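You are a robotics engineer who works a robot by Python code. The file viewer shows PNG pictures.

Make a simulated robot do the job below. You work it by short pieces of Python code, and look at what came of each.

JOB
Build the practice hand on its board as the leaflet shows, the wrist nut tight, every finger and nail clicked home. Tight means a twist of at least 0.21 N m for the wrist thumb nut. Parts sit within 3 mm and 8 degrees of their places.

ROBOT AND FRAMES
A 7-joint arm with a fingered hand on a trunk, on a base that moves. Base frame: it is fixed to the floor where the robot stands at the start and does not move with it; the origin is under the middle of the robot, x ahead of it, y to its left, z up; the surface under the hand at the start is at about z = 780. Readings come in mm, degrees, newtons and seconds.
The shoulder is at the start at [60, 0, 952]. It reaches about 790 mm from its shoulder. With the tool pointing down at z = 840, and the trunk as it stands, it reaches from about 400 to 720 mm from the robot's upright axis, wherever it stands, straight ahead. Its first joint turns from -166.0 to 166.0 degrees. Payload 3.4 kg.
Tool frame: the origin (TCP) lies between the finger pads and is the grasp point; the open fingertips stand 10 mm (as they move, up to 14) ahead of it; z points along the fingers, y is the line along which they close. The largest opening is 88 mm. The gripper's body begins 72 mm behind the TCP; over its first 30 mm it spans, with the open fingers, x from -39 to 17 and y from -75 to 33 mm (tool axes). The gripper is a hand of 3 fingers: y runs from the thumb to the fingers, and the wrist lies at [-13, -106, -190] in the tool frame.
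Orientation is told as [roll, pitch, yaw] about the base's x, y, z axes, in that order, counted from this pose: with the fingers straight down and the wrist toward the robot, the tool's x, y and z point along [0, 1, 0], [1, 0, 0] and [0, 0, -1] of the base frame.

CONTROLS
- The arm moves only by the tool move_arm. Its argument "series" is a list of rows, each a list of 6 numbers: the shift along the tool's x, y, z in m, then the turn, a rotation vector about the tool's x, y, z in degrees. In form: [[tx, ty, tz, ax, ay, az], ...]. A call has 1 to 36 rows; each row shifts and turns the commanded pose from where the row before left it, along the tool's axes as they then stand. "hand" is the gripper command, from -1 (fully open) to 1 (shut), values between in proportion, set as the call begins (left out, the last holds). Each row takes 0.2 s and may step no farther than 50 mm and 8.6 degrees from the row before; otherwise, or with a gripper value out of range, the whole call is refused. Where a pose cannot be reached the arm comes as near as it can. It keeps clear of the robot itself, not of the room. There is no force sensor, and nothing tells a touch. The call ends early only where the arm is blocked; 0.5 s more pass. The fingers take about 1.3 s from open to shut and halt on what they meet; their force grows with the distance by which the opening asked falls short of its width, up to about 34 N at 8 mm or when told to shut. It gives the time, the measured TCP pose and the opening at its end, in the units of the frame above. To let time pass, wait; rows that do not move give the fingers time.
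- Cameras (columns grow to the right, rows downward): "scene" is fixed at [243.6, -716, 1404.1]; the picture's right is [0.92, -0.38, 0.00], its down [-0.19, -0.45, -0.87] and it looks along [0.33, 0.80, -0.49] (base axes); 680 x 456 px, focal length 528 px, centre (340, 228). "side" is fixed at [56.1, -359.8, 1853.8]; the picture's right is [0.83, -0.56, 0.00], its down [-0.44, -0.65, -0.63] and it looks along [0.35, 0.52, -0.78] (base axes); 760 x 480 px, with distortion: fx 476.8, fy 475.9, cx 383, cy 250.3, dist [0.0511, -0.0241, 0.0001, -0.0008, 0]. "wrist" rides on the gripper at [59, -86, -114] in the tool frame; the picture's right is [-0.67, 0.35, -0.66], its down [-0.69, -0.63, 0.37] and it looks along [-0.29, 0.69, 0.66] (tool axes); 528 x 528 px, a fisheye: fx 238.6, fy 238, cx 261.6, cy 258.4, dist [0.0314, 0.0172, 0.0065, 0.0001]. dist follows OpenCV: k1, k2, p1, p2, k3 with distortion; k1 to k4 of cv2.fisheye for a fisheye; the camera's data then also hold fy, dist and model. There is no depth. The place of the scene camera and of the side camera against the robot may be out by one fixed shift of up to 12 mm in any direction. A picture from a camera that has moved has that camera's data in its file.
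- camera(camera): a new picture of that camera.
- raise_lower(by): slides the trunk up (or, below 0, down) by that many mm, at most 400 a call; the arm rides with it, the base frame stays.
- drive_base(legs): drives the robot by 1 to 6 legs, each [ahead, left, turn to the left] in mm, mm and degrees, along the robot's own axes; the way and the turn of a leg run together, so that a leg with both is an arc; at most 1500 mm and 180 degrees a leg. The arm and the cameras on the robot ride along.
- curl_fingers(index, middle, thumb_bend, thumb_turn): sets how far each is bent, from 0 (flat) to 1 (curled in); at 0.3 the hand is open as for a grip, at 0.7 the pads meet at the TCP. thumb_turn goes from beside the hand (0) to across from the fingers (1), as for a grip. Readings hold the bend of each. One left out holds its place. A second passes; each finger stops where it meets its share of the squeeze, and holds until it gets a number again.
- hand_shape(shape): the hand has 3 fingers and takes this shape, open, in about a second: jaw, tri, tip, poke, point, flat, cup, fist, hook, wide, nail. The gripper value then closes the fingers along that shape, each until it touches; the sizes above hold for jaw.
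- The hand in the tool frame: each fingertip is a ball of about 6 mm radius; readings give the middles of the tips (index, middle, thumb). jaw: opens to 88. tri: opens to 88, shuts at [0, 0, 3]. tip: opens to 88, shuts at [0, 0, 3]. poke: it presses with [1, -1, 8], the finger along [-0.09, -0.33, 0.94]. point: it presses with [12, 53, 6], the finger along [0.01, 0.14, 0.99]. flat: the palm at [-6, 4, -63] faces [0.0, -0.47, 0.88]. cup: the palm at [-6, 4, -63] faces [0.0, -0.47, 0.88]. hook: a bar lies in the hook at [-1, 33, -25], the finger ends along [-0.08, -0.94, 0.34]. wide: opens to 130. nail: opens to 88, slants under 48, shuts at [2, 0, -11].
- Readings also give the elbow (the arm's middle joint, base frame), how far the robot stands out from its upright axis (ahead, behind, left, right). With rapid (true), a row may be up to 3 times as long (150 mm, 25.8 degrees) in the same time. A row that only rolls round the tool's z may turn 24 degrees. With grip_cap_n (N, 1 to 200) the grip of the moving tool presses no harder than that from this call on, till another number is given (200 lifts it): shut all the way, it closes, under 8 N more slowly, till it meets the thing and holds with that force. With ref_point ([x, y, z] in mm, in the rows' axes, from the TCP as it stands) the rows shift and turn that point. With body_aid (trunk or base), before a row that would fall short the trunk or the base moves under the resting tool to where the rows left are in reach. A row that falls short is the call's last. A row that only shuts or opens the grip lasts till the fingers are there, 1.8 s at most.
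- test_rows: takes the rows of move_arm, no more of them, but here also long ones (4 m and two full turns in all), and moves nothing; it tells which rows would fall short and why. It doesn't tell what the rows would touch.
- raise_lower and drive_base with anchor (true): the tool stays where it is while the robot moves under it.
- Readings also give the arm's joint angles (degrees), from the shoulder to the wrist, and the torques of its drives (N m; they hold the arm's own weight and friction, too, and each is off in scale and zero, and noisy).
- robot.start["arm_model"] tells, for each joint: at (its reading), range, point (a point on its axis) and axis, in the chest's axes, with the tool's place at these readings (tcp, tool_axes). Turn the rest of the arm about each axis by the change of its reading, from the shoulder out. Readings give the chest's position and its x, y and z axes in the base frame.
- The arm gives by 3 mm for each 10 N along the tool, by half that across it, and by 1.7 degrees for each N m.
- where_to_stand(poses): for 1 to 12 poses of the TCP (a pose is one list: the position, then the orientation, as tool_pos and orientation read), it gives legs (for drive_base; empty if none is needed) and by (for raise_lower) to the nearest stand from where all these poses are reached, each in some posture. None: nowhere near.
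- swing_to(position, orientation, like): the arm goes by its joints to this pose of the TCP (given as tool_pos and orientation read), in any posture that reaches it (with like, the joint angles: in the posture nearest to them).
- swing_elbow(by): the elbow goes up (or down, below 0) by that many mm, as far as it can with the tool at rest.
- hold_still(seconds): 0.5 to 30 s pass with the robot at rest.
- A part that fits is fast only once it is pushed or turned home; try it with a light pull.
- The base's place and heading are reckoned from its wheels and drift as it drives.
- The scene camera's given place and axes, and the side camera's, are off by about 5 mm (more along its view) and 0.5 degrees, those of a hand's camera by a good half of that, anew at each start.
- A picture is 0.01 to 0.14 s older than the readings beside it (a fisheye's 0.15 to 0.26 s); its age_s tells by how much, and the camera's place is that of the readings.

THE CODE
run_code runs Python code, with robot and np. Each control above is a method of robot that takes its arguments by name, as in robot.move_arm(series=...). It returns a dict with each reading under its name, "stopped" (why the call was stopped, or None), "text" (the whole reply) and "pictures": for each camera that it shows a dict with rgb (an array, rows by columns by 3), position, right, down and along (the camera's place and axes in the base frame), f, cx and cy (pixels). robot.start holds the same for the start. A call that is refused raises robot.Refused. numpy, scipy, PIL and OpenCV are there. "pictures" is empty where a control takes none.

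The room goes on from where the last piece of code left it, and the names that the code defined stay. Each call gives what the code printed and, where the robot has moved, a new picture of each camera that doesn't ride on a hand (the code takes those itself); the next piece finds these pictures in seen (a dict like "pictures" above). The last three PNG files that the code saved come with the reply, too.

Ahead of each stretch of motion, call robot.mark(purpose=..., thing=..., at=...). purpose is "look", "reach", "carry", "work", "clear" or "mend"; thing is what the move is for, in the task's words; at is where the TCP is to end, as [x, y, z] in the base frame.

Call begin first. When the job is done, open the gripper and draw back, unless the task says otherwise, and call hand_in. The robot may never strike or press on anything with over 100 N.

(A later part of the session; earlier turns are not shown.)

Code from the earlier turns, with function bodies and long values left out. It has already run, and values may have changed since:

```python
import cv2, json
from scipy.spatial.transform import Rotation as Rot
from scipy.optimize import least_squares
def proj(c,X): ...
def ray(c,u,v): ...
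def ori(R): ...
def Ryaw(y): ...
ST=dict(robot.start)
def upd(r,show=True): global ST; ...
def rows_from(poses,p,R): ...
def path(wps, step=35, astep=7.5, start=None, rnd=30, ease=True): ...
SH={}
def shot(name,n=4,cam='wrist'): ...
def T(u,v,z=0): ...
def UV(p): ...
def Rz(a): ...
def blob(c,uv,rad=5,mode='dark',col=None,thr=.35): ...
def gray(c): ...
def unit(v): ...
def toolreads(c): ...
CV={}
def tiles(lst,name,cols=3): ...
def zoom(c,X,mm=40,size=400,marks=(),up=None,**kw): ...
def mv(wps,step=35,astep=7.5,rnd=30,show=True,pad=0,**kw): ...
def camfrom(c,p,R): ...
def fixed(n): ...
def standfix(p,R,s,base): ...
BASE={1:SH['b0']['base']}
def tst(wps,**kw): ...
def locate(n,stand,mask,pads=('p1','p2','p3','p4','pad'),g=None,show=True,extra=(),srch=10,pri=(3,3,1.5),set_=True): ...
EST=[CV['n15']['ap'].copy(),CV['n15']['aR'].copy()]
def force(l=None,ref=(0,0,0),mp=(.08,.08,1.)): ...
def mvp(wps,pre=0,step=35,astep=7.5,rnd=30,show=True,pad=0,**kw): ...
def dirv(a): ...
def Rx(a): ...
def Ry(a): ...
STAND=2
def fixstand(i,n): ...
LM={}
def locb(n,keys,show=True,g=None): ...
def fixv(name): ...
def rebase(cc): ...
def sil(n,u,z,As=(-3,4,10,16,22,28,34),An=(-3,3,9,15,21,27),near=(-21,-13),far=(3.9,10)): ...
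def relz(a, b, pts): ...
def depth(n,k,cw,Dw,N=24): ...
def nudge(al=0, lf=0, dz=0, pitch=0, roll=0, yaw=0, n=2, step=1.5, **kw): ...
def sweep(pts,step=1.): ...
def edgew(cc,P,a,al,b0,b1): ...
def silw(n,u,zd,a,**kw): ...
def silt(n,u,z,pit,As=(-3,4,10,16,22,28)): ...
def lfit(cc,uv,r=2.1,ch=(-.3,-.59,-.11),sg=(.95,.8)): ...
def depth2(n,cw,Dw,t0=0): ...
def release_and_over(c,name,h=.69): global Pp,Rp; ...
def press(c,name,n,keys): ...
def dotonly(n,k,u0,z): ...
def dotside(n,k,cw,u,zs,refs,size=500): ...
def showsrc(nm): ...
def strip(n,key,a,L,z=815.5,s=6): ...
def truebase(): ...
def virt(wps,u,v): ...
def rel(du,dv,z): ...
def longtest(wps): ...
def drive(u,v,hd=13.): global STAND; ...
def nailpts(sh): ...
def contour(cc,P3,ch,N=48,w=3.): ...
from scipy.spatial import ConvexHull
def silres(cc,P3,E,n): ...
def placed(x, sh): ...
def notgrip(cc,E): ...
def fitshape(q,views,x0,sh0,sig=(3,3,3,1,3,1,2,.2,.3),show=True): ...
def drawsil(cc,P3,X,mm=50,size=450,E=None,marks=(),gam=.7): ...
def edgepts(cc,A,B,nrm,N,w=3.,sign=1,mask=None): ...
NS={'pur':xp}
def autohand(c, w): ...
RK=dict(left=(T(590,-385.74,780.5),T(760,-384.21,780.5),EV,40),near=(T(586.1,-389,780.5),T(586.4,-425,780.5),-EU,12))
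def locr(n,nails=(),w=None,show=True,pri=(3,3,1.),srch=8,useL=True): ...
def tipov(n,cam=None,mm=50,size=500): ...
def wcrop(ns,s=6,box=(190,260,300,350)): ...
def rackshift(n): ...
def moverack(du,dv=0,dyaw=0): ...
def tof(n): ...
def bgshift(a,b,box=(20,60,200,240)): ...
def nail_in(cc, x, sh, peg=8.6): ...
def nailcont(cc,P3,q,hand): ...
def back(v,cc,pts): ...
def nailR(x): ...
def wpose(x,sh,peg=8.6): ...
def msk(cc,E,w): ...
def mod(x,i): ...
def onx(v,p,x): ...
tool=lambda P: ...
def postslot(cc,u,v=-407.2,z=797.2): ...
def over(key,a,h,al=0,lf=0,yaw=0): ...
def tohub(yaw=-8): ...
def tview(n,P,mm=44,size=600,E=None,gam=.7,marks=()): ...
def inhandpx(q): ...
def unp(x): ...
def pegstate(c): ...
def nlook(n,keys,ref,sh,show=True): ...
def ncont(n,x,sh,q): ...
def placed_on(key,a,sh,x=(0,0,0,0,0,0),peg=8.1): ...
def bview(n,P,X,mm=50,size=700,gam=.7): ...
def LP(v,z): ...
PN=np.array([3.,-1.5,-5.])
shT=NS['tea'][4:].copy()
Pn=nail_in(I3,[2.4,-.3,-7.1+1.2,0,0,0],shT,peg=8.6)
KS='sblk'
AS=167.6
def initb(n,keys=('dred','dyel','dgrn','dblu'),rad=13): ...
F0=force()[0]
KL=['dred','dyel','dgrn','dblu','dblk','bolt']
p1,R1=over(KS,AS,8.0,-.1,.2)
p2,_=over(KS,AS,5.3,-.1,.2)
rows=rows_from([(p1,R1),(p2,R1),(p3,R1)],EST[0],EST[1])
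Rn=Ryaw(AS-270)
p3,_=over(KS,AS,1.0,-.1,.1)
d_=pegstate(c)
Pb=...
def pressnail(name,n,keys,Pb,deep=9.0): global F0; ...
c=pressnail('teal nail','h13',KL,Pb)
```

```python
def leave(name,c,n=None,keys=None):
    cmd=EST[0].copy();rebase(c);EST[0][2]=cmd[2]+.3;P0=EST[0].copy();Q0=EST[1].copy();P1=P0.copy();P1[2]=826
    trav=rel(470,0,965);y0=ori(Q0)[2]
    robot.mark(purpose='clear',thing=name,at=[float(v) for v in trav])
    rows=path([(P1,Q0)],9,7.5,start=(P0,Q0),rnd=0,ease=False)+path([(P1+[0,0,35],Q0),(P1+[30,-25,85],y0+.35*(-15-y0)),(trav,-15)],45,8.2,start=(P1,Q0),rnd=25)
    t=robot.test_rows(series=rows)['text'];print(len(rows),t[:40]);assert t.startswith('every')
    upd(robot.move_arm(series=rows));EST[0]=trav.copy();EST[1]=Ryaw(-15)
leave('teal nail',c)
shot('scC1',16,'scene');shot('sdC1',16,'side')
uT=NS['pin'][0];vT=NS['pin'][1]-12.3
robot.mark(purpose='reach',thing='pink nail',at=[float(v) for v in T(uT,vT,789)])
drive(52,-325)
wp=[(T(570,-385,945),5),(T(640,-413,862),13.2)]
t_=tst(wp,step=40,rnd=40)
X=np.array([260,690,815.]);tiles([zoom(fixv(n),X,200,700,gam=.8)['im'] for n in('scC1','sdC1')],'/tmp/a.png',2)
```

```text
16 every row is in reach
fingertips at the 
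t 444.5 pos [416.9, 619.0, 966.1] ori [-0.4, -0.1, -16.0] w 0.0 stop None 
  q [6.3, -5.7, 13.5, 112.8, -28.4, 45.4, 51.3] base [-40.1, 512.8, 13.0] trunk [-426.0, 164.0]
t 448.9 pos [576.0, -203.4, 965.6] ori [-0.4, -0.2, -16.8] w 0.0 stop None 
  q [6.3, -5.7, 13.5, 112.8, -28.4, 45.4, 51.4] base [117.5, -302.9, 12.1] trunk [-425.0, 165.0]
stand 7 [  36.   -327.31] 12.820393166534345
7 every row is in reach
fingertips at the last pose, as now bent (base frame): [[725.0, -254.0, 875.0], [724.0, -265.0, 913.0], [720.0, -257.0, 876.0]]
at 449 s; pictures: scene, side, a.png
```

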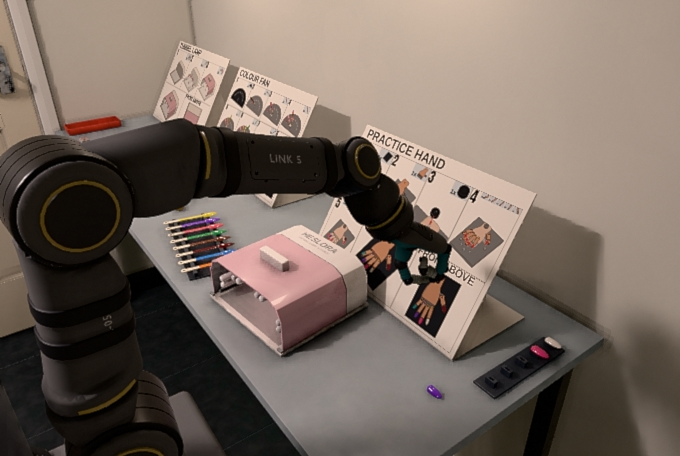

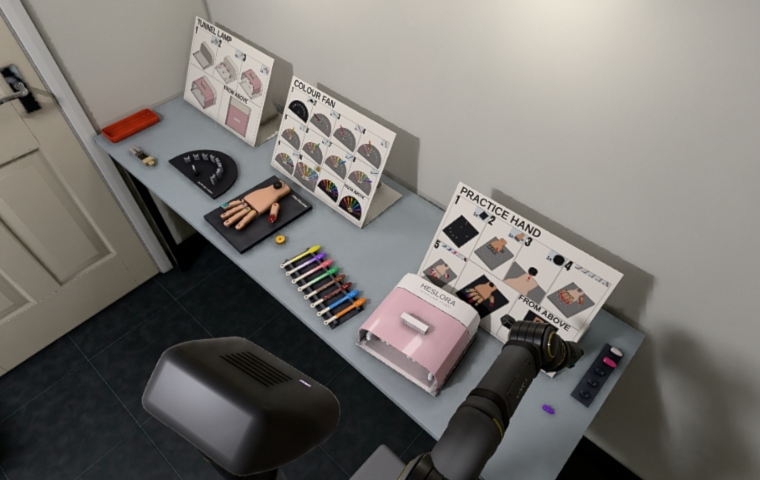

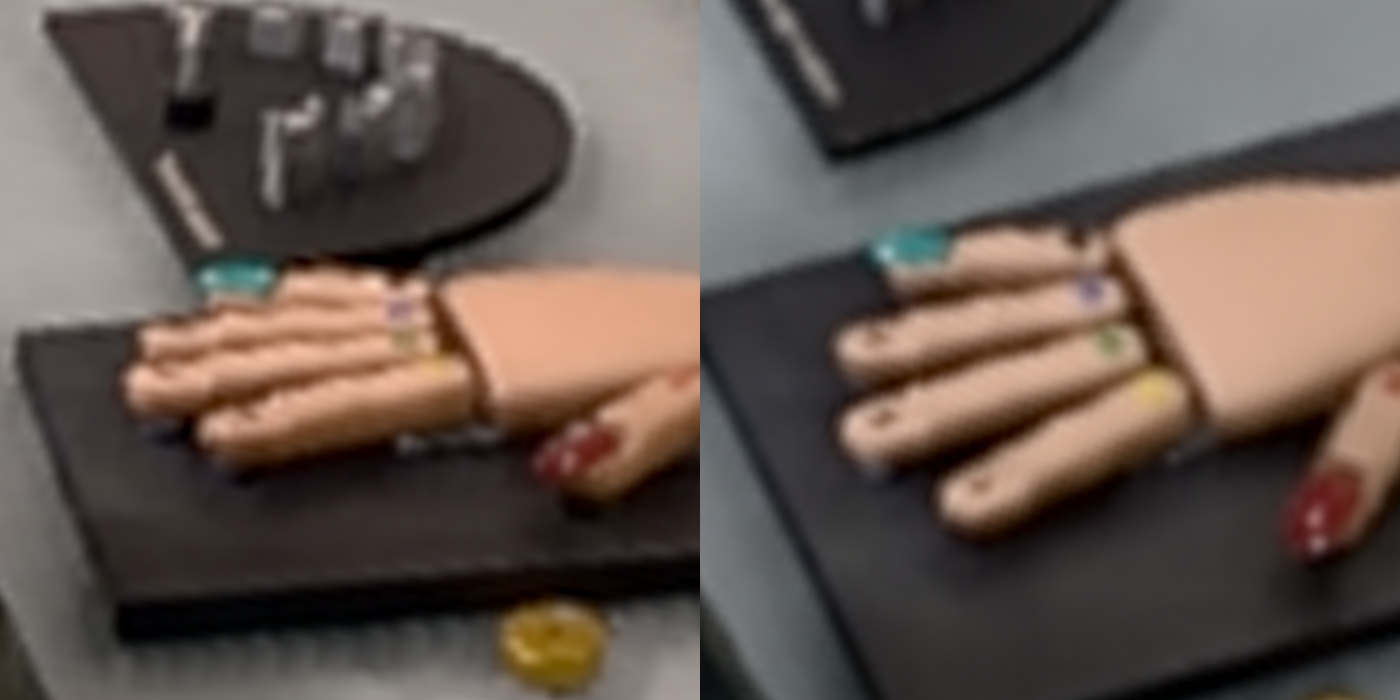

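```python
shot('i0',12)
c0=locate('i0',STAND,autohand(SH['i0'],0),pads=(),pri=(15,15,2),srch=20,set_=False)
c0=locate('i0',STAND,autohand(SH['i0'],0),pads=(),pri=(15,15,2),srch=8,set_=False,g=(c0['ap'],c0['aR']))
tiles([drawsil(c0,placed(NS[q][:4],NS[q][4:]),T(NS[q][0],-410,798),100,500) for q in('pin','whi')],'/tmp/a.png',2)
```

```text
i0 n 36 [] med 0.14 d [ 3.55 -3.74  0.43  0.03 -0.05 -0.37] sd [0.44 0.5  0.43] 
  at [ 569.4  -208.63  966.26] [ -0.34  -0.24 -16.45] vs est [ 2.41 -2.1   1.26]
i0 n 36 [] med 0.14 d [ 3.54 -3.73  0.43  0.03 -0.05 -0.37] sd [0.44 0.5  0.43] 
  at [ 569.39 -208.61  966.26] [ -0.34  -0.24 -16.46] vs est [ 2.4  -2.08  1.26]
at 449 s; pictures: a.png
```

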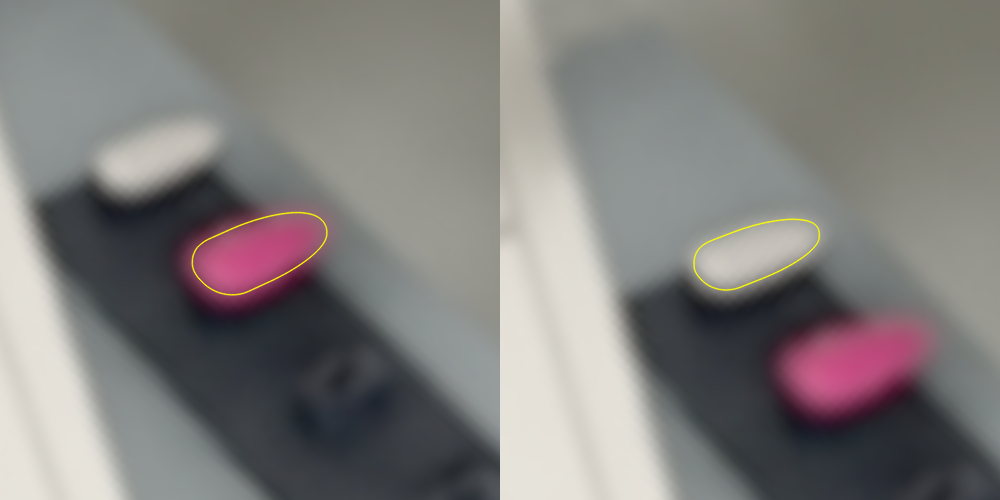

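```python
fixstand(STAND,'i0');rebase(c0)
uT=NS['pin'][0];vT=NS['pin'][1]-12.8
wp=[(T(570,-390,945),5),(T(660,-412,860),13.),(T(uT,vT,820),13.),(T(uT,vT,803),13.)]
t_=tst(wp,step=40,rnd=25);assert t_['text'].startswith('every')
mv(wp,step=40,rnd=25,pad=2,hand=.58,grip_cap_n=30)
shot('i1',16);shot('sci1',20,'scene');rackshift('sci1');c=locr('i1',['pin','whi'],w=18.5);F0=force()[0]
print(ST['fingertips'],[postslot(c,u_) for u_ in(678.2,641,603.8)])
PR=placed(NS['pin'][:4],NS['pin'][4:]);X=T(uT,vT,800)
tiles([drawsil(c,PR,X,60,700,gam=.55),drawsil(fixed('sci1'),PR,X,60,700,gam=.55)],'/tmp/a.png',2)
```

```text
stand 7 [-5.94 -8.67  0.35] dz 0.4271379967590292
10 every row is in reach
fingertips at the last pose, as now bent (base frame): [[796.0, -231.0, 813.0], [795.0, -243.0, 851.0], [791.0, -235.0, 814.0]]
t 451.7 pos [795.3, -237.0, 803.2] ori [0.1, 0.4, 12.6] w 18.4 stop None 
  q [14.3, 51.5, 8.0, 62.8, 1.7, 30.0, -13.2] base [117.5, -302.8, 12.1] trunk [-425.0, 165.0]
sci1 near 588.2315842633834 right [  -5.13 -428.05]
i1 d [ 1.93  1.51 -1.38 -0.06 -0.09  0.05] sd [0.17 0.09 0.29] {'left': (40, 0.2), 'near': (12, 0.2), 'pin': (11, 1.0)} 
  at uv [ 717.07 -410.91  801.98] [-0.05  0.3  13.01]
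[[2.0, 14.3, -10.2], [-7.1, -2.6, -39.8], [2.2, -15.4, -10.9]] [array([ 678.01, -405.98,  797.2 ]), array([ 641.33, -405.92,  797.2 ]), array([ 604.76, -406.16,  797.2 ])]
at 452 s; pictures: scene, side, a.png
```

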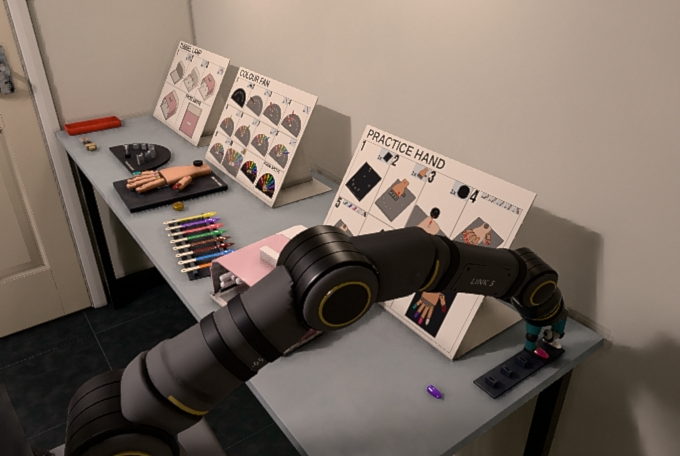

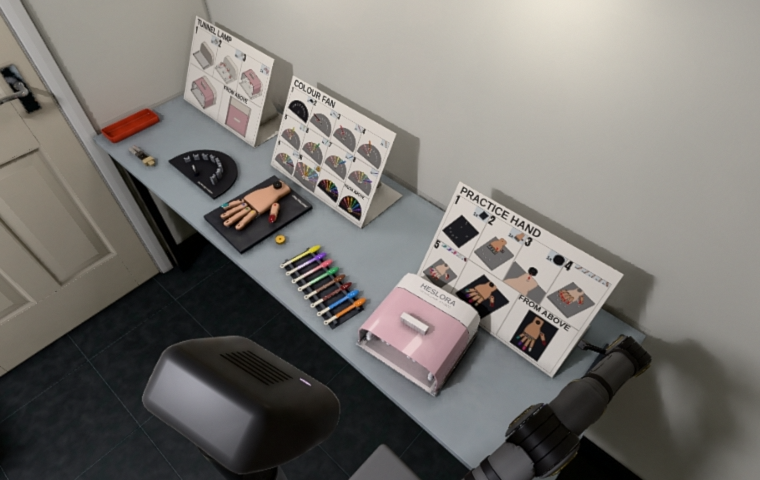

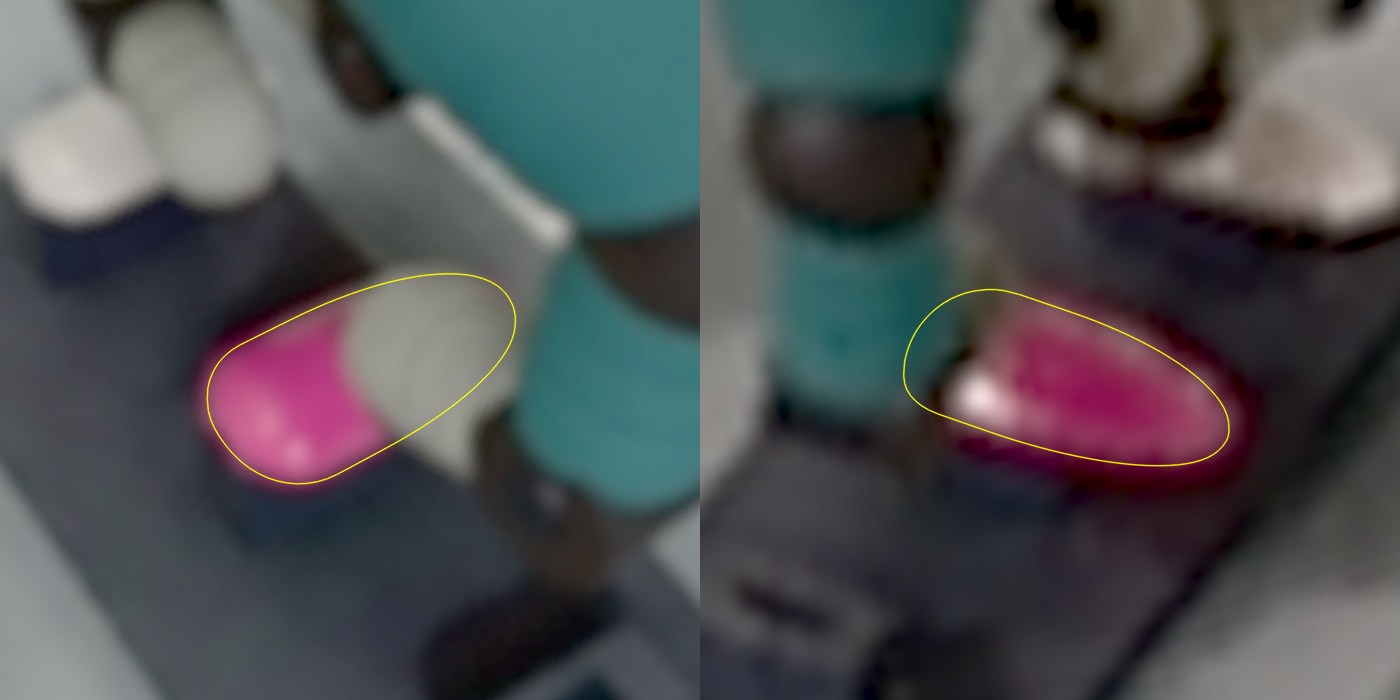

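```python
rebase(c);uT=715.3;vT=-410.2
robot.mark(purpose='reach',thing='pink nail',at=[float(v) for v in T(uT,vT,789)])
mv([(T(uT,vT,797),13.0),(T(uT,vT,789.0),13.0)],step=4.5,rnd=2,pad=2)
shot('i2',16);shot('sci2',20,'scene');rackshift('sci2');c=locr('i2',['pin','whi'],w=18.5)
print(ST['fingertips'],(force()[0]-F0)[:3],[postslot(c,u_) for u_ in(678.2,641,603.8)])
tiles([drawsil(c,PR,X,60,700,gam=.55),drawsil(fixed('sci2'),PR,X,60,700,gam=.55)],'/tmp/a.png',2)
```

```text
t 453.0 pos [792.8, -235.0, 789.9] ori [0.1, -0.5, 12.6] w 18.3 stop None 
  q [14.8, 51.7, 8.5, 65.3, 1.9, 26.6, -13.8] base [117.5, -302.8, 12.1] trunk [-425.0, 165.0]
sci2 near 588.2532045513692 right [  -7.33 -427.96]
i2 d [0.9  1.94 1.1  0.06 0.03 0.01] sd [1.02 0.12 1.18] {'left': (40, 0.2), 'pin': (6, 3.2)} 
  at uv [ 713.82 -409.34  790.61] [ 0.15 -0.47 12.98]
[[2.0, 15.6, -11.5], [-7.1, -2.6, -39.8], [2.2, -15.4, -10.9]] [-0.09 -0.35 -1.14] [array([ 676.27, -406.19,  797.2 ]), array([ 639.33, -406.23,  797.2 ]), array([ 602.47, -406.71,  797.2 ])]
at 453 s; pictures: scene, side, a.png
```

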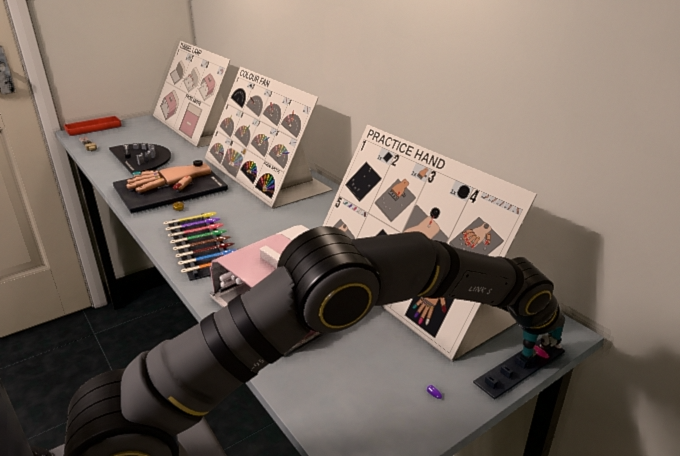

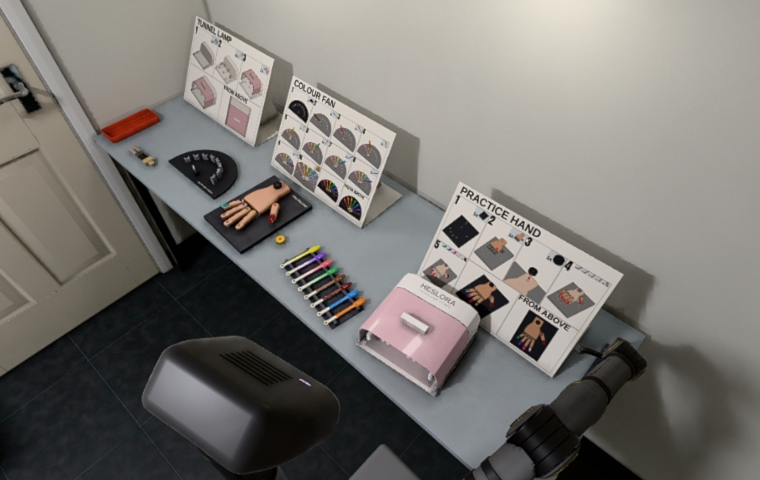

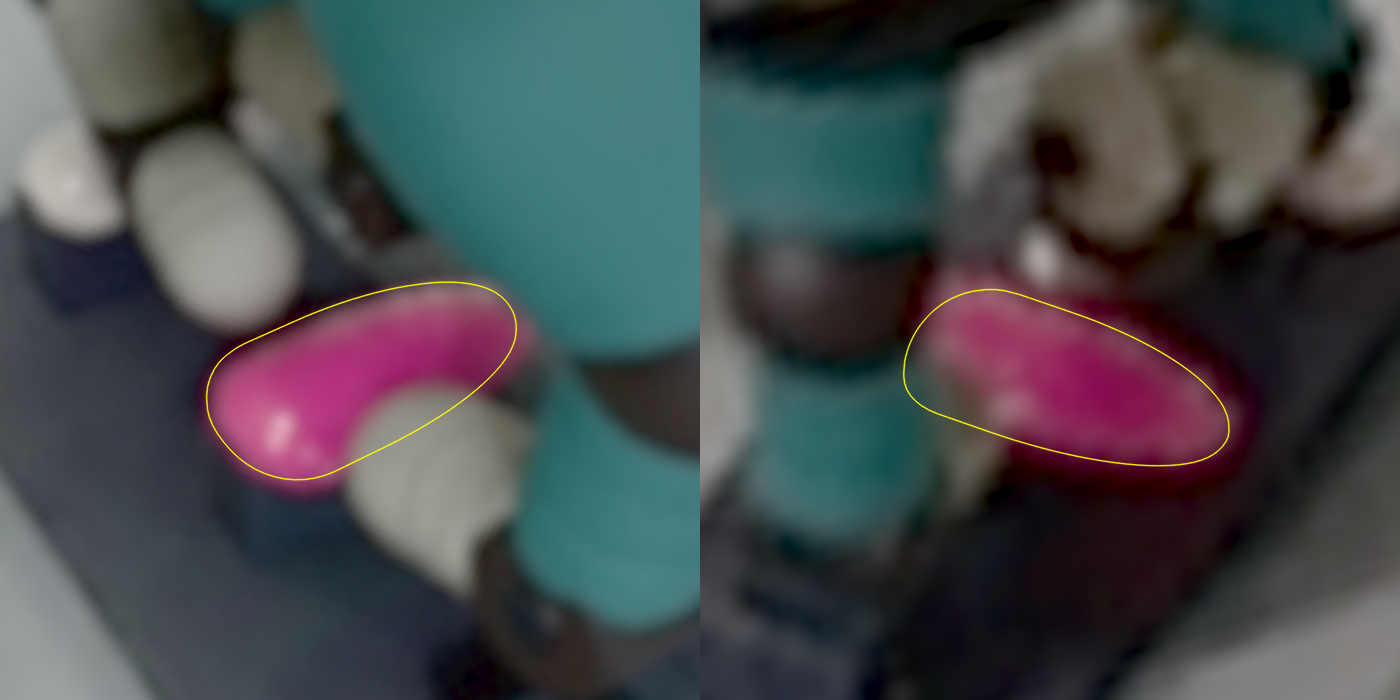

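```python
SLT=[T(604.76,-406.1,797.2),T(641.35,-406.0,797.2),T(678.0,-406.0,797.2)]
def locs(n,w,g=None,show=True):
    c=SH[n];m=autohand(c,w);c['stand']=STAND;c['base']=BASE[STAND];gray(c);p0,Q0=standfix(*toolreads(c),STAND,c['base']);p,R=(p0,Q0) if g is None else g
    for it in range(3):
        cc=camfrom(c,p,R);U=np.array([blob(cc,proj(cc,X_),6,'dark',thr=.45) for X_ in SLT]);A,B,nr,N=RK['left'];_,uv=edgepts(cc,A,B,nr,N,3,mask=m)
        def f(x):
            k_=camfrom(c,p0+x[:3],Rot.from_rotvec(np.radians(x[3:])).as_matrix()@Q0);nn=unit(np.cross(A-k_['position'],B-k_['position']))
            return np.r_[((proj(k_,np.array(SLT))-U)/.2).ravel(),np.array([ray(k_,*u)[1]@nn for u in uv])*238/.8,(x[:3]+[0,0,1.])/[4,4,.8],x[3:]/.15]
        s=least_squares(f,np.r_[p-p0,0,0,0],loss='soft_l1',f_scale=1.5);p=p0+s.x[:3];R=Rot.from_rotvec(np.radians(s.x[3:])).as_matrix()@Q0
    cc=camfrom(c,p,R);cc['ap']=p;cc['aR']=R;CV[n]=cc
    if show:print(n,'d',s.x,'res',np.round(U-proj(cc,np.array(SLT)),2).tolist(),'\n  at uv',UV(p),ori(R))
    return cc
locs('i1',18.5);c=locs('i2',18.5);rebase(c)
robot.mark(purpose='carry',thing='pink nail',at=[float(v) for v in over('sgrn',190.5,0)[0]])
upd(robot.move_arm(series=[[0.]*6],hand=1,grip_cap_n=1));print(ST['fingertips'])
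shot('i3',8);c3=locs('i3',14)
p0=EST[0].copy();pu=p0+[0,0,6];W=[p0+(pu-p0)*t for t in(.15,.3,.45,.6,.75,.9,1,1,1)]
upd(robot.move_arm(series=rows_from([(w,EST[1]) for w in W],EST[0],EST[1])));EST[0]=pu.copy()
shot('i4',16);shot('sci4',20,'scene');rackshift('sci4');c=locs('i4',12);print(ST['fingertips'])
shP=NS['pin'][4:].copy()
tiles([drawsil(c3,PR,X,50,600,gam=.55),drawsil(c,PR,X,50,600,gam=.55),drawsil(fixed('sci4'),PR,X,50,600,gam=.55)],'/tmp/a.png',3)
```

```text
i1 d [ 2.    1.55 -1.25  0.01  0.03  0.09] res [[-0.23, 0.0], [0.04, -0.1], [0.09, 0.06]] 
  at uv [ 717.15 -410.89  802.11] [ 0.06  0.4  13.05]
i2 d [3.05 2.28 0.44 0.02 0.05 0.05] res [[-0.16, 0.0], [0.08, -0.14], [-0.05, 0.08]] 
  at uv [ 715.99 -409.5   789.95] [ 0.11 -0.44 13.02]
t 454.6 pos [793.0, -235.4, 789.2] ori [0.1, -0.4, 12.6] w 12.3 stop None 
  q [14.7, 51.6, 8.5, 65.5, 1.9, 26.6, -13.7] base [117.5, -302.8, 12.1] trunk [-425.0, 165.0]
[[1.8, 11.8, -10.0], [-7.3, -2.4, -41.4], [2.0, -13.3, -12.3]]
i3 d [ 2.69  1.93 -0.34 -0.01  0.09  0.09] res [[-0.1, -0.0], [-0.22, -0.39], [0.86, 0.52]] 
  at uv [ 715.41 -409.83  788.53] [ 0.09 -0.27 13.05]
t 457.0 pos [792.3, -235.5, 795.7] ori [0.1, -0.4, 12.6] w 2.8 stop None 
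  q [14.6, 51.0, 8.4, 65.4, 1.9, 27.3, -13.5] base [117.5, -302.8, 12.1] trunk [-425.0, 165.0]
sci4 near 588.2079526237623 right [  -0.39 -428.17]
i4 d [ 2.58  1.68 -0.83 -0.    0.04  0.03] res [[-0.23, -0.01], [0.06, -0.18], [0.15, 0.24]] 
  at uv [ 714.92 -409.03  795.38] [ 0.11 -0.34 12.98]
[[3.2, 5.0, -10.3], [-7.4, -4.3, -40.3], [0.9, -10.8, -11.4]]
at 457 s; pictures: scene, side, a.png
```

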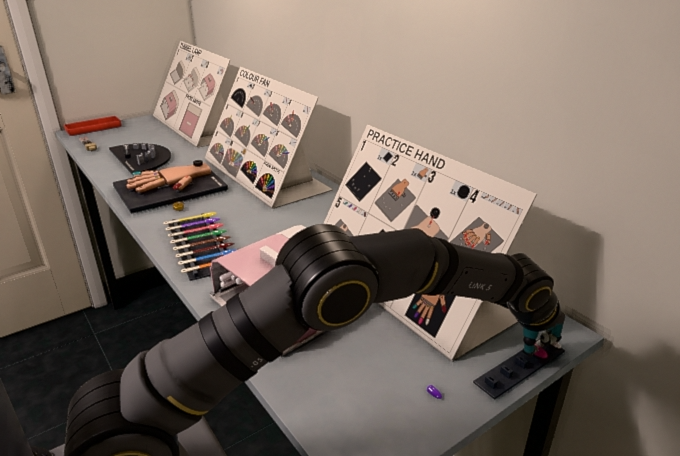

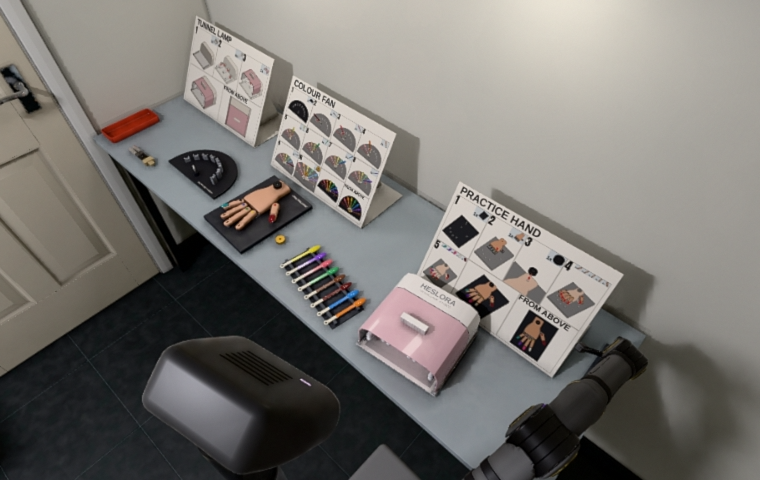

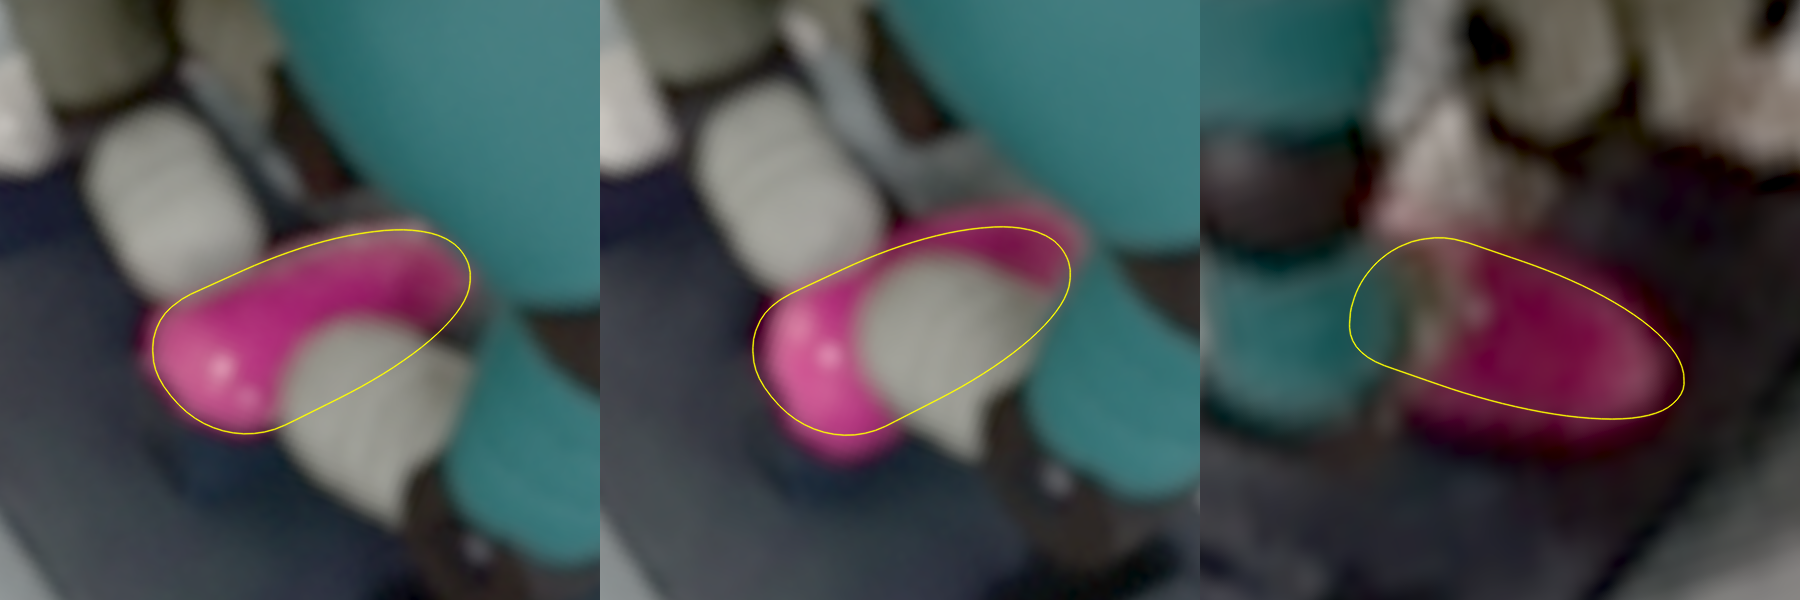

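```python
shot('i4',30);shot('sci4',40,'scene');shot('sdi4',30,'side');c=locs('i4',3)
s4=fixed('sci4');s2=fixed('sci2')
def mk(cc,X,mm,size,gam=.5,sh=.8): return zoom(cc,X,mm,size,gam=gam,sharp=sh)
X=T(714,-408,798)
tiles([mk(CV['i2'],X,44,700)['im'],mk(c,X,44,700)['im'],mk(s2,X,44,700,sh=0)['im'],mk(s4,X,44,700,sh=0)['im']],'/tmp/a.png',2)
```

```text
i4 d [ 2.58  1.68 -0.84 -0.    0.04  0.03] res [[-0.23, -0.01], [0.06, -0.18], [0.15, 0.23]] 
  at uv [ 714.92 -409.03  795.37] [ 0.11 -0.34 12.98]
at 457 s; pictures: a.png
```

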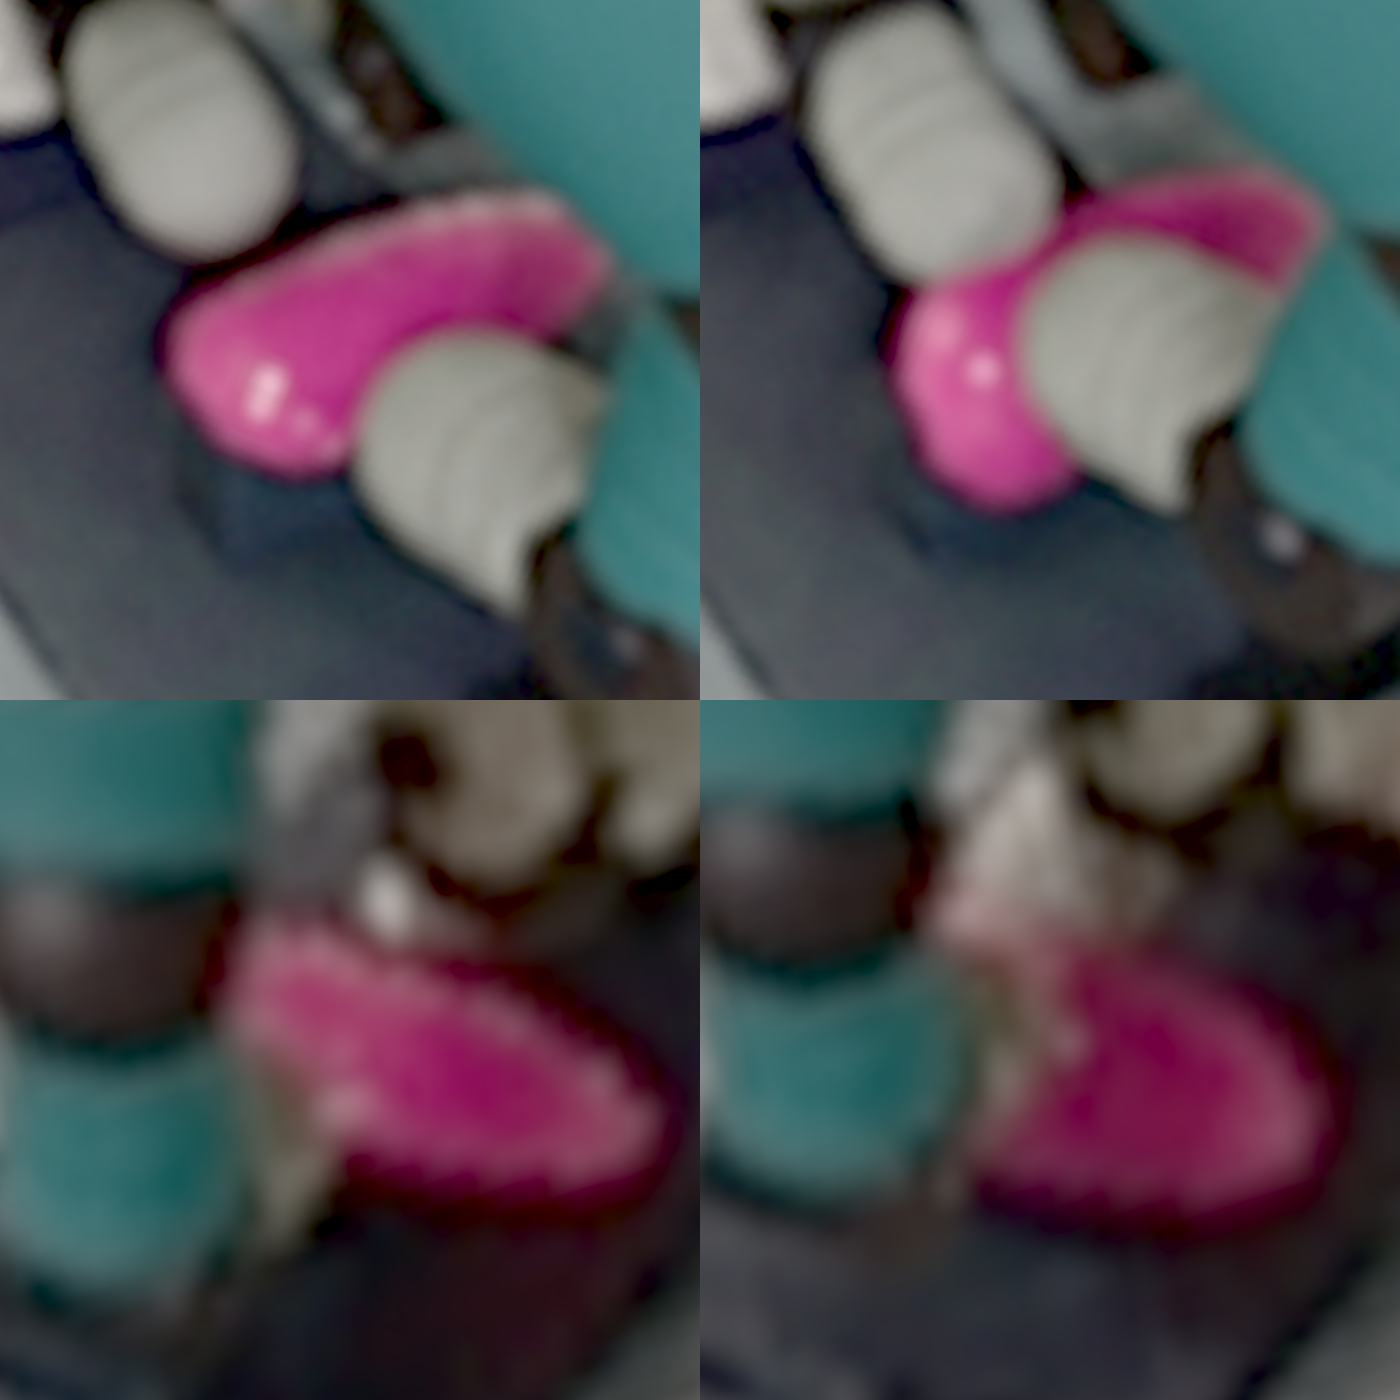

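```python
def pts_from(v,L):
    return np.array([proj(v['src'],v['position']+100*ray(v,x,y)[1]) for x,y in L])
vw2,vw4,vs2,vs4=mk(CV['i2'],X,44,700),mk(c,X,44,700),mk(s2,X,44,700),mk(s4,X,44,700)
Ew2=pts_from(vw2,[(168,350),(185,312),(240,280),(320,240),(400,205),(480,188),(560,203),(608,260),(190,400),(240,452),(300,475),(340,468)])
Es2=pts_from(vs2,[(230,270),(280,220),(460,270),(560,310),(630,370),(660,425),(640,475),(570,500),(480,500),(400,485),(350,465)])
Ew4=pts_from(vw4,[(196,370),(210,305),(225,440),(260,490),(310,508),(360,480),(380,215),(450,183),(540,170),(600,188),(625,220),(600,265)])
Es4=pts_from(vs4,[(480,250),(540,280),(600,335),(630,410),(610,470),(550,505),(470,515),(380,505),(300,490)])
def fitpose(views,x0,sh,peg=8.1,pri=(5,5,5,40,15,15),off=None):
    x0=np.array(x0,float)
    def f(x): P=wpose(x,sh,peg);return np.concatenate([silres(cc,P,E,None)/w for cc,E,w in views]+[(x-x0)/pri])
    s=least_squares(f,x0,loss='soft_l1');print(s.x,np.sqrt(np.diag(np.linalg.inv(s.jac.T@s.jac))),[round(float(np.std(silres(cc,wpose(s.x,sh,peg),E,None))),2) for cc,E,w in views]);return s.x
xa=fitpose([(CV['i2'],Ew2,.4),(s2,Es2,.3)],[715,-406.2,796.2,0,0,0],shP)
xb=fitpose([(c,Ew4,.4),(s4,Es4,.3)],[713,-406.2,798,35,0,0],shP)
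for x_ in(xa,xb):
    Q=Rz(283+x_[5])@Ry(-x_[4])@Rx(x_[3]);print('peg tip',UV(T(*x_[:3])+Q@[0,0,-5]),'far rim',UV(T(*x_[:3])+Q@[2,7.8,0]),'near',UV(T(*x_[:3])+Q@[2,-7.8,0]))
tiles([drawsil(k_,wpose(x_,shP,8.1),X,44,600,gam=.5) for k_,x_ in((CV['i2'],xa),(c,xb),(s2,xa),(s4,xb))],'/tmp/a.png',2)
```

```text
[ 716.33 -406.62  795.81   13.86    0.04   -1.69] [0.59 0.32 0.69 3.25 1.99 2.7 ] [0.69, 0.26]
[ 716.14 -407.43  794.4    56.37   15.16   -6.04] [0.89 0.48 1.08 8.32 3.87 3.03] [0.57, 0.29]
peg tip [ 717.53 -406.66  790.96] far rim [ 723.84 -408.84  797.68] near [ 708.7  -408.39  793.94]
peg tip [ 720.2  -408.59  791.73] far rim [ 720.41 -408.12  801.19] near [ 711.46 -410.59  788.66]
at 457 s; pictures: a.png
```

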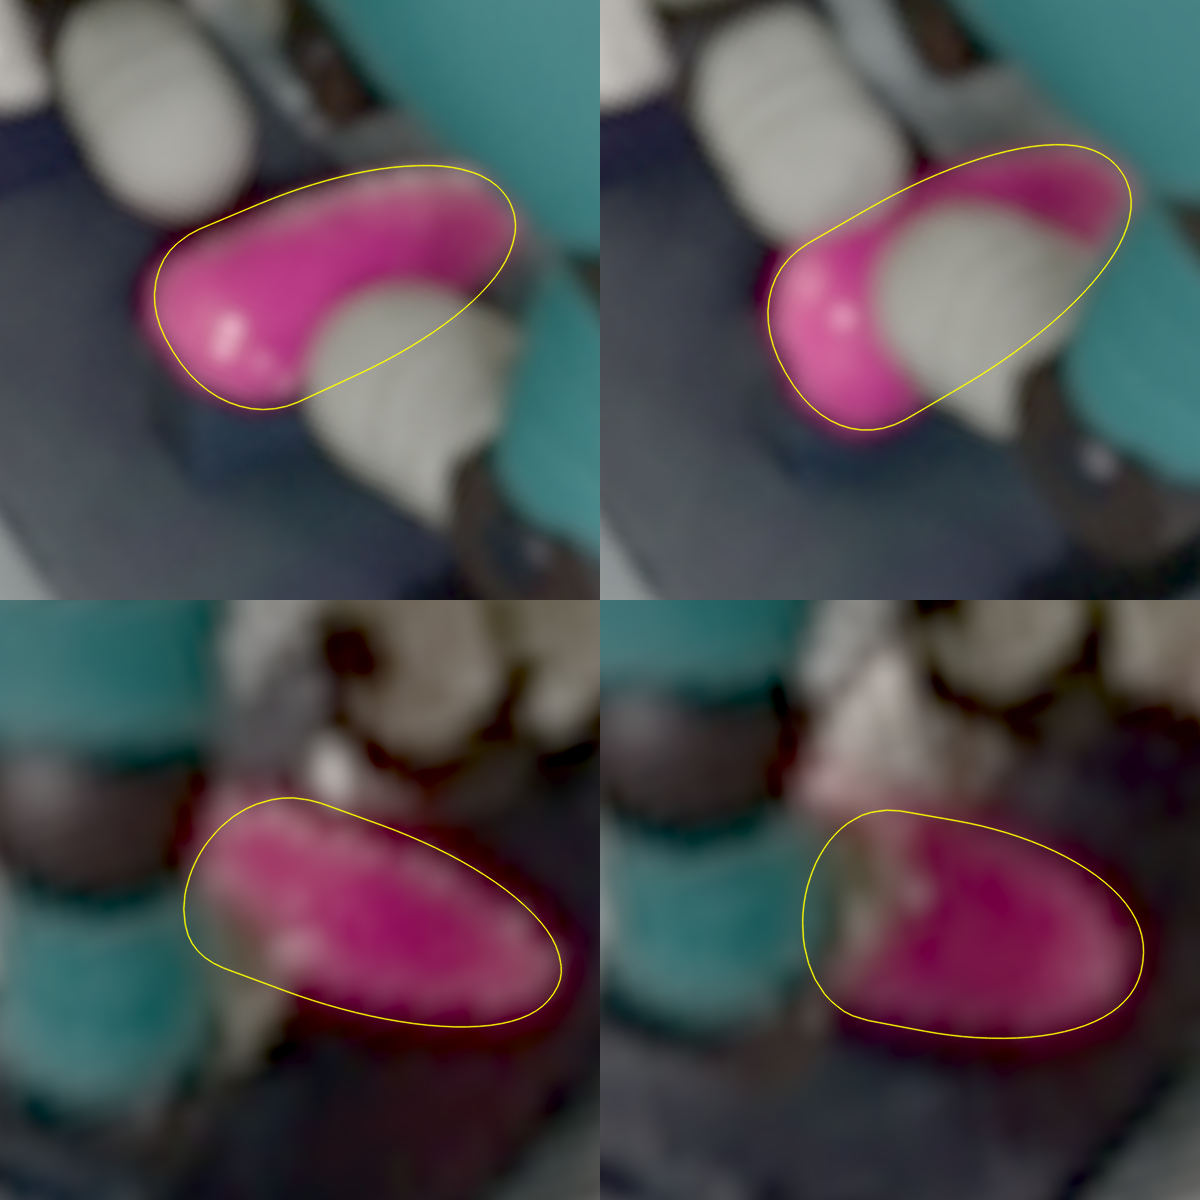

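```python
def refine(cc,E,ctr,w=2.2,ch=(1,0,0)):
    # move hand-picked contour points to the half level of the linear red channel, along the outward normal
    L=((cc['rgb'].astype(np.float32)/255)**2.2)@np.array(ch,np.float32);H=ConvexHull(np.r_[E,ctr]);o=[]
    for e in E:
        d=H.equations[:,:2]@e+H.equations[:,2];wt=np.exp(d/.3);n=unit((H.equations[:,:2]*wt[:,None]).sum(0))
        rs=np.arange(-w,w+.01,.05);G=(e+rs[:,None]*n).astype(np.float32);I=cv2.remap(L,G[None,:,0],G[None,:,1],cv2.INTER_CUBIC)[0]
        g=-np.gradient(I);gg=np.clip(g-.5*g.max(),0,None);o.append(e+n*(gg*rs).sum()/gg.sum() if g.max()>0 else e)
    return np.array(o)
hull=lambda cc,x:proj(cc,wpose(x,shP*[.9,.8,.8,1,1,1,1,1,1],7.5))
Ew2r=refine(CV['i2'],Ew2,hull(CV['i2'],xa));Es2r=refine(s2,Es2,hull(s2,xa),w=1.6)
Ew4r=refine(c,Ew4,hull(c,xb));Es4r=refine(s4,Es4,hull(s4,xb),w=1.6)
xl=np.array([714.9,-406.1,797.1,0,0,0])
def shift(cc,o): k=dict(cc);k['cx']=cc['cx']+o[0];k['cy']=cc['cy']+o[1];return k
def f(z):
    sh=shP.copy();sh[:4]+=z[:4];P=wpose(xl+[z[7],0,0,0,0,z[8]],sh,8.1+z[4]);return np.r_[silres(CV['i2'],P,Ew2r,None)/.3,silres(shift(s2,z[5:7]),P,Es2r,None)/.25,z/[1.5,.7,1,.4,1,1,1,.4,2]]
s=least_squares(f,np.zeros(9),loss='soft_l1');z_=s.x;print(z_,np.round(s.fun,1))
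shP2=shP.copy();shP2[:4]+=z_[:4];pgP=8.1+z_[4];s2o,s4o=shift(s2,z_[5:7]),shift(s4,z_[5:7])
for r0_ in(20,40,60):
    xb2=fitpose([(c,Ew4r,.3),(s4o,Es4r,.25)],[712,-406.2,799,r0_,0,0],shP2,peg=pgP)
Q=Rz(283+xb2[5])@Ry(-xb2[4])@Rx(xb2[3]);print('peg tip',UV(T(*xb2[:3])+Q@[0,0,-5]),'far rim',UV(T(*xb2[:3])+Q@[2,7.8,0]),'near',UV(T(*xb2[:3])+Q@[2,-7.8,0]))
tiles([drawsil(k_,wpose(x_,shP2,pgP),X,44,600,gam=.8,E=E_) for k_,x_,E_ in((CV['i2'],xl,Ew2r),(c,xb2,Ew4r),(s2o,xl,Es2r),(s4o,xb2,Es4r))],'/tmp/a.png',2)
```

```text
[-0.34 -0.48 -0.91 -0.33 -0.21 -0.11  0.08  0.21 -0.01] [ 0.8  0.8 -1.1 -0.5  0.3  0.7 -0.3  0.1 -1.5 -0.1  0.3 -0.3 -1.1  1.4 -0.  -0.8 -0.3  0.3 -0.3  0.  -0.2  0.5 -0.7 -0.2 -0.7 -0.9 -0.8 -0.2 -0.1  0.1  0.5 -0. ]
[ 712.44 -405.59  799.92   61.01    2.03   -0.02] [0.4  0.18 0.56 2.93 1.67 0.99] [0.42, 0.2]
[ 712.44 -405.59  799.92   61.03    2.03   -0.02] [0.4  0.18 0.56 3.07 1.67 0.99] [0.42, 0.2]
[ 712.44 -405.59  799.92   61.13    2.06   -0.02] [0.4  0.18 0.56 3.05 1.68 0.99] [0.42, 0.2]
peg tip [ 716.82 -405.68  797.5 ] far rim [ 716.21 -407.34  806.81] near [ 708.67 -407.83  793.16]
at 457 s; pictures: a.png
```

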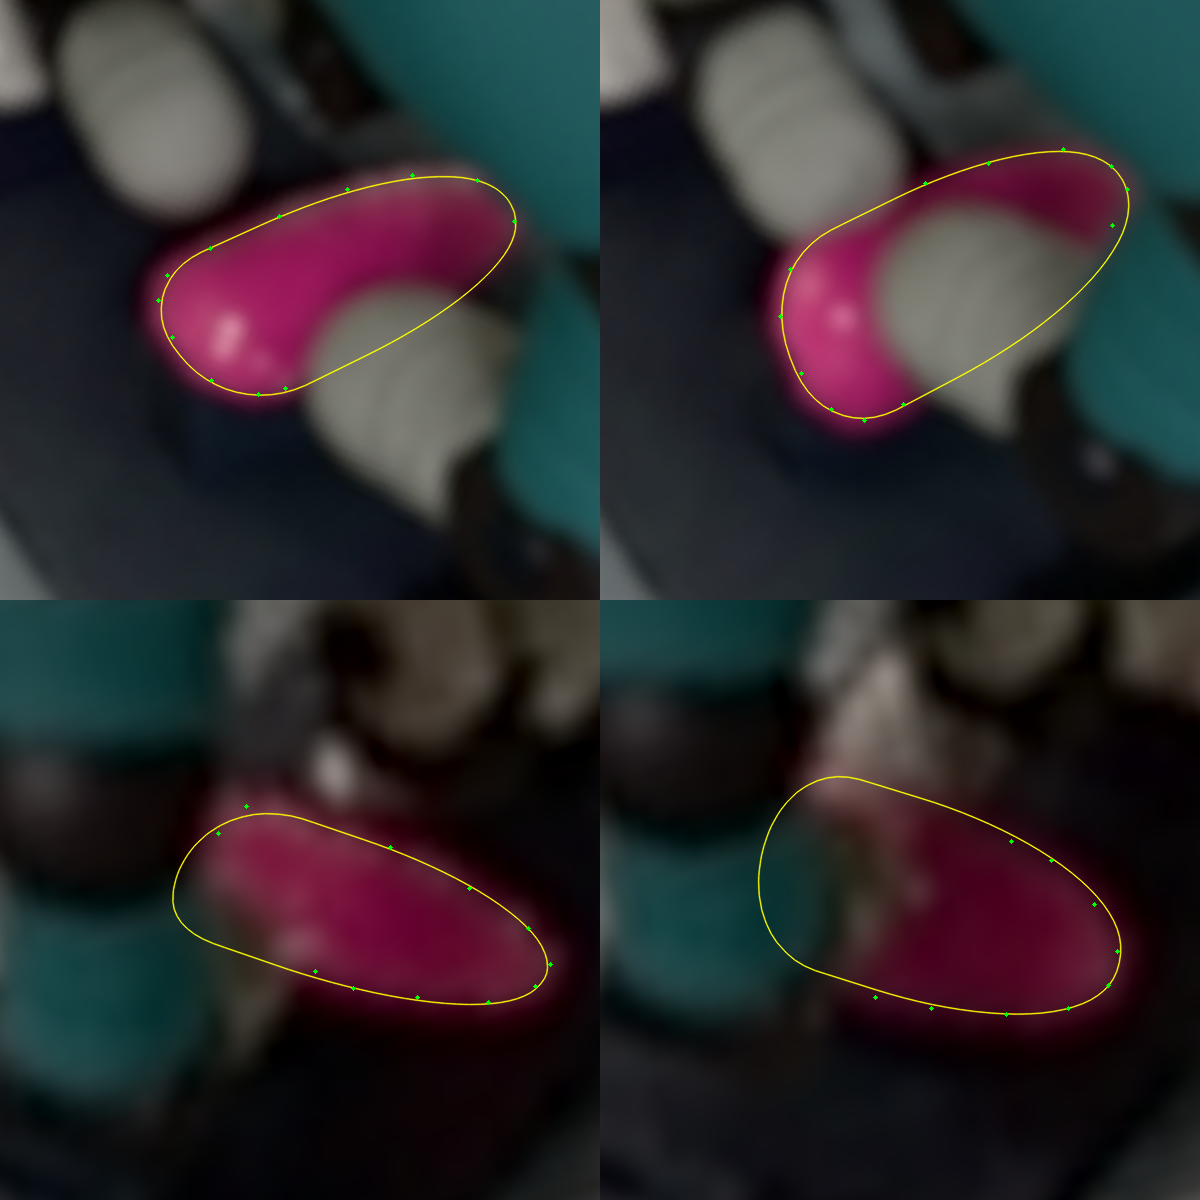

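```python
def Rlen(hd,phi,pit=0):
    # tool for a lengthwise pinch: thumb at the tip, tool z against the nail's normal; hd = heading of the tip
    Q=Rz(hd)@Ry(-pit)@Rx(phi);y=-Q[:,0];z=-Q[:,2];return np.c_[np.cross(y,z),y,z]
print(RK,UV(np.r_[truebase()[:2],0]))
up=[(T(660,-410,860),13),(T(560,-380,900),13)]
for nm,(u_,v_,hd) in dict(pur=(521,-367,283),pinA=(460,-370,283),pinB=(470,-385,193),pinC=(470,-385,238)).items():
    R_=Rlen(hd,40);print(nm,ori(R_),'wrist',UV(T(u_,v_,780)+R_@[-13,-106,-190]),'cam',UV(T(u_,v_,780)+R_@[59,-86,-114]))
    r_=longtest(up+[(T(u_,v_,860),Rlen(hd,0)),(T(u_-20,v_,810),R_),(T(u_,v_,780),R_)])
    print(robot.where_to_stand(poses=[[float(q) for q in np.r_[T(u_,v_,780),ori(R_)]]])['text'][:200])
```

```text
{'left': (array([ 663.39, -241.75,  780.5 ]), array([ 828.96, -203.18,  780.5 ]), array([-0.22,  0.98,  0.  ]), 40), 'near': (array([ 660.3 , -245.79,  780.5 ]), array([ 668.44, -280.85,  780.5 ]), array([-0.98, -0.22,  0.  ]), 12)} [  38.64 -328.58    0.  ]
pur [-40.   0. 103.] wrist [ 408.83 -473.    933.9 ] cam [ 402.53 -453.    829.4 ]
every row is in reach

legs: []
by: 0.0
pinA [-40.   0. 103.] wrist [ 347.83 -476.    933.9 ] cam [ 341.53 -456.    829.4 ]
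every row is in reach

legs: []
by: 0.0
pinB [-40.   0.  13.] wrist [ 364.   -272.83  933.9 ] cam [ 384.   -266.53  829.4 ]
every row is in reach

legs: []
by: 0.0
pinC [-40.   0.  58.] wrist [ 315.73 -380.64  933.9 ] cam [ 325.41 -362.04  829.4 ]
would fall short: row 4, 5 (row 4: joint 4 at its end (1 is at the shoulder); short by 12.0 mm and 9.0 degrees; the last pose is in reach with the trunk moved by -100.0 mm; with body_aid the robot looks for a place from which the rows are in reach)

legs: []
by: -100.0
at 457 s; pictures: scene, side
```

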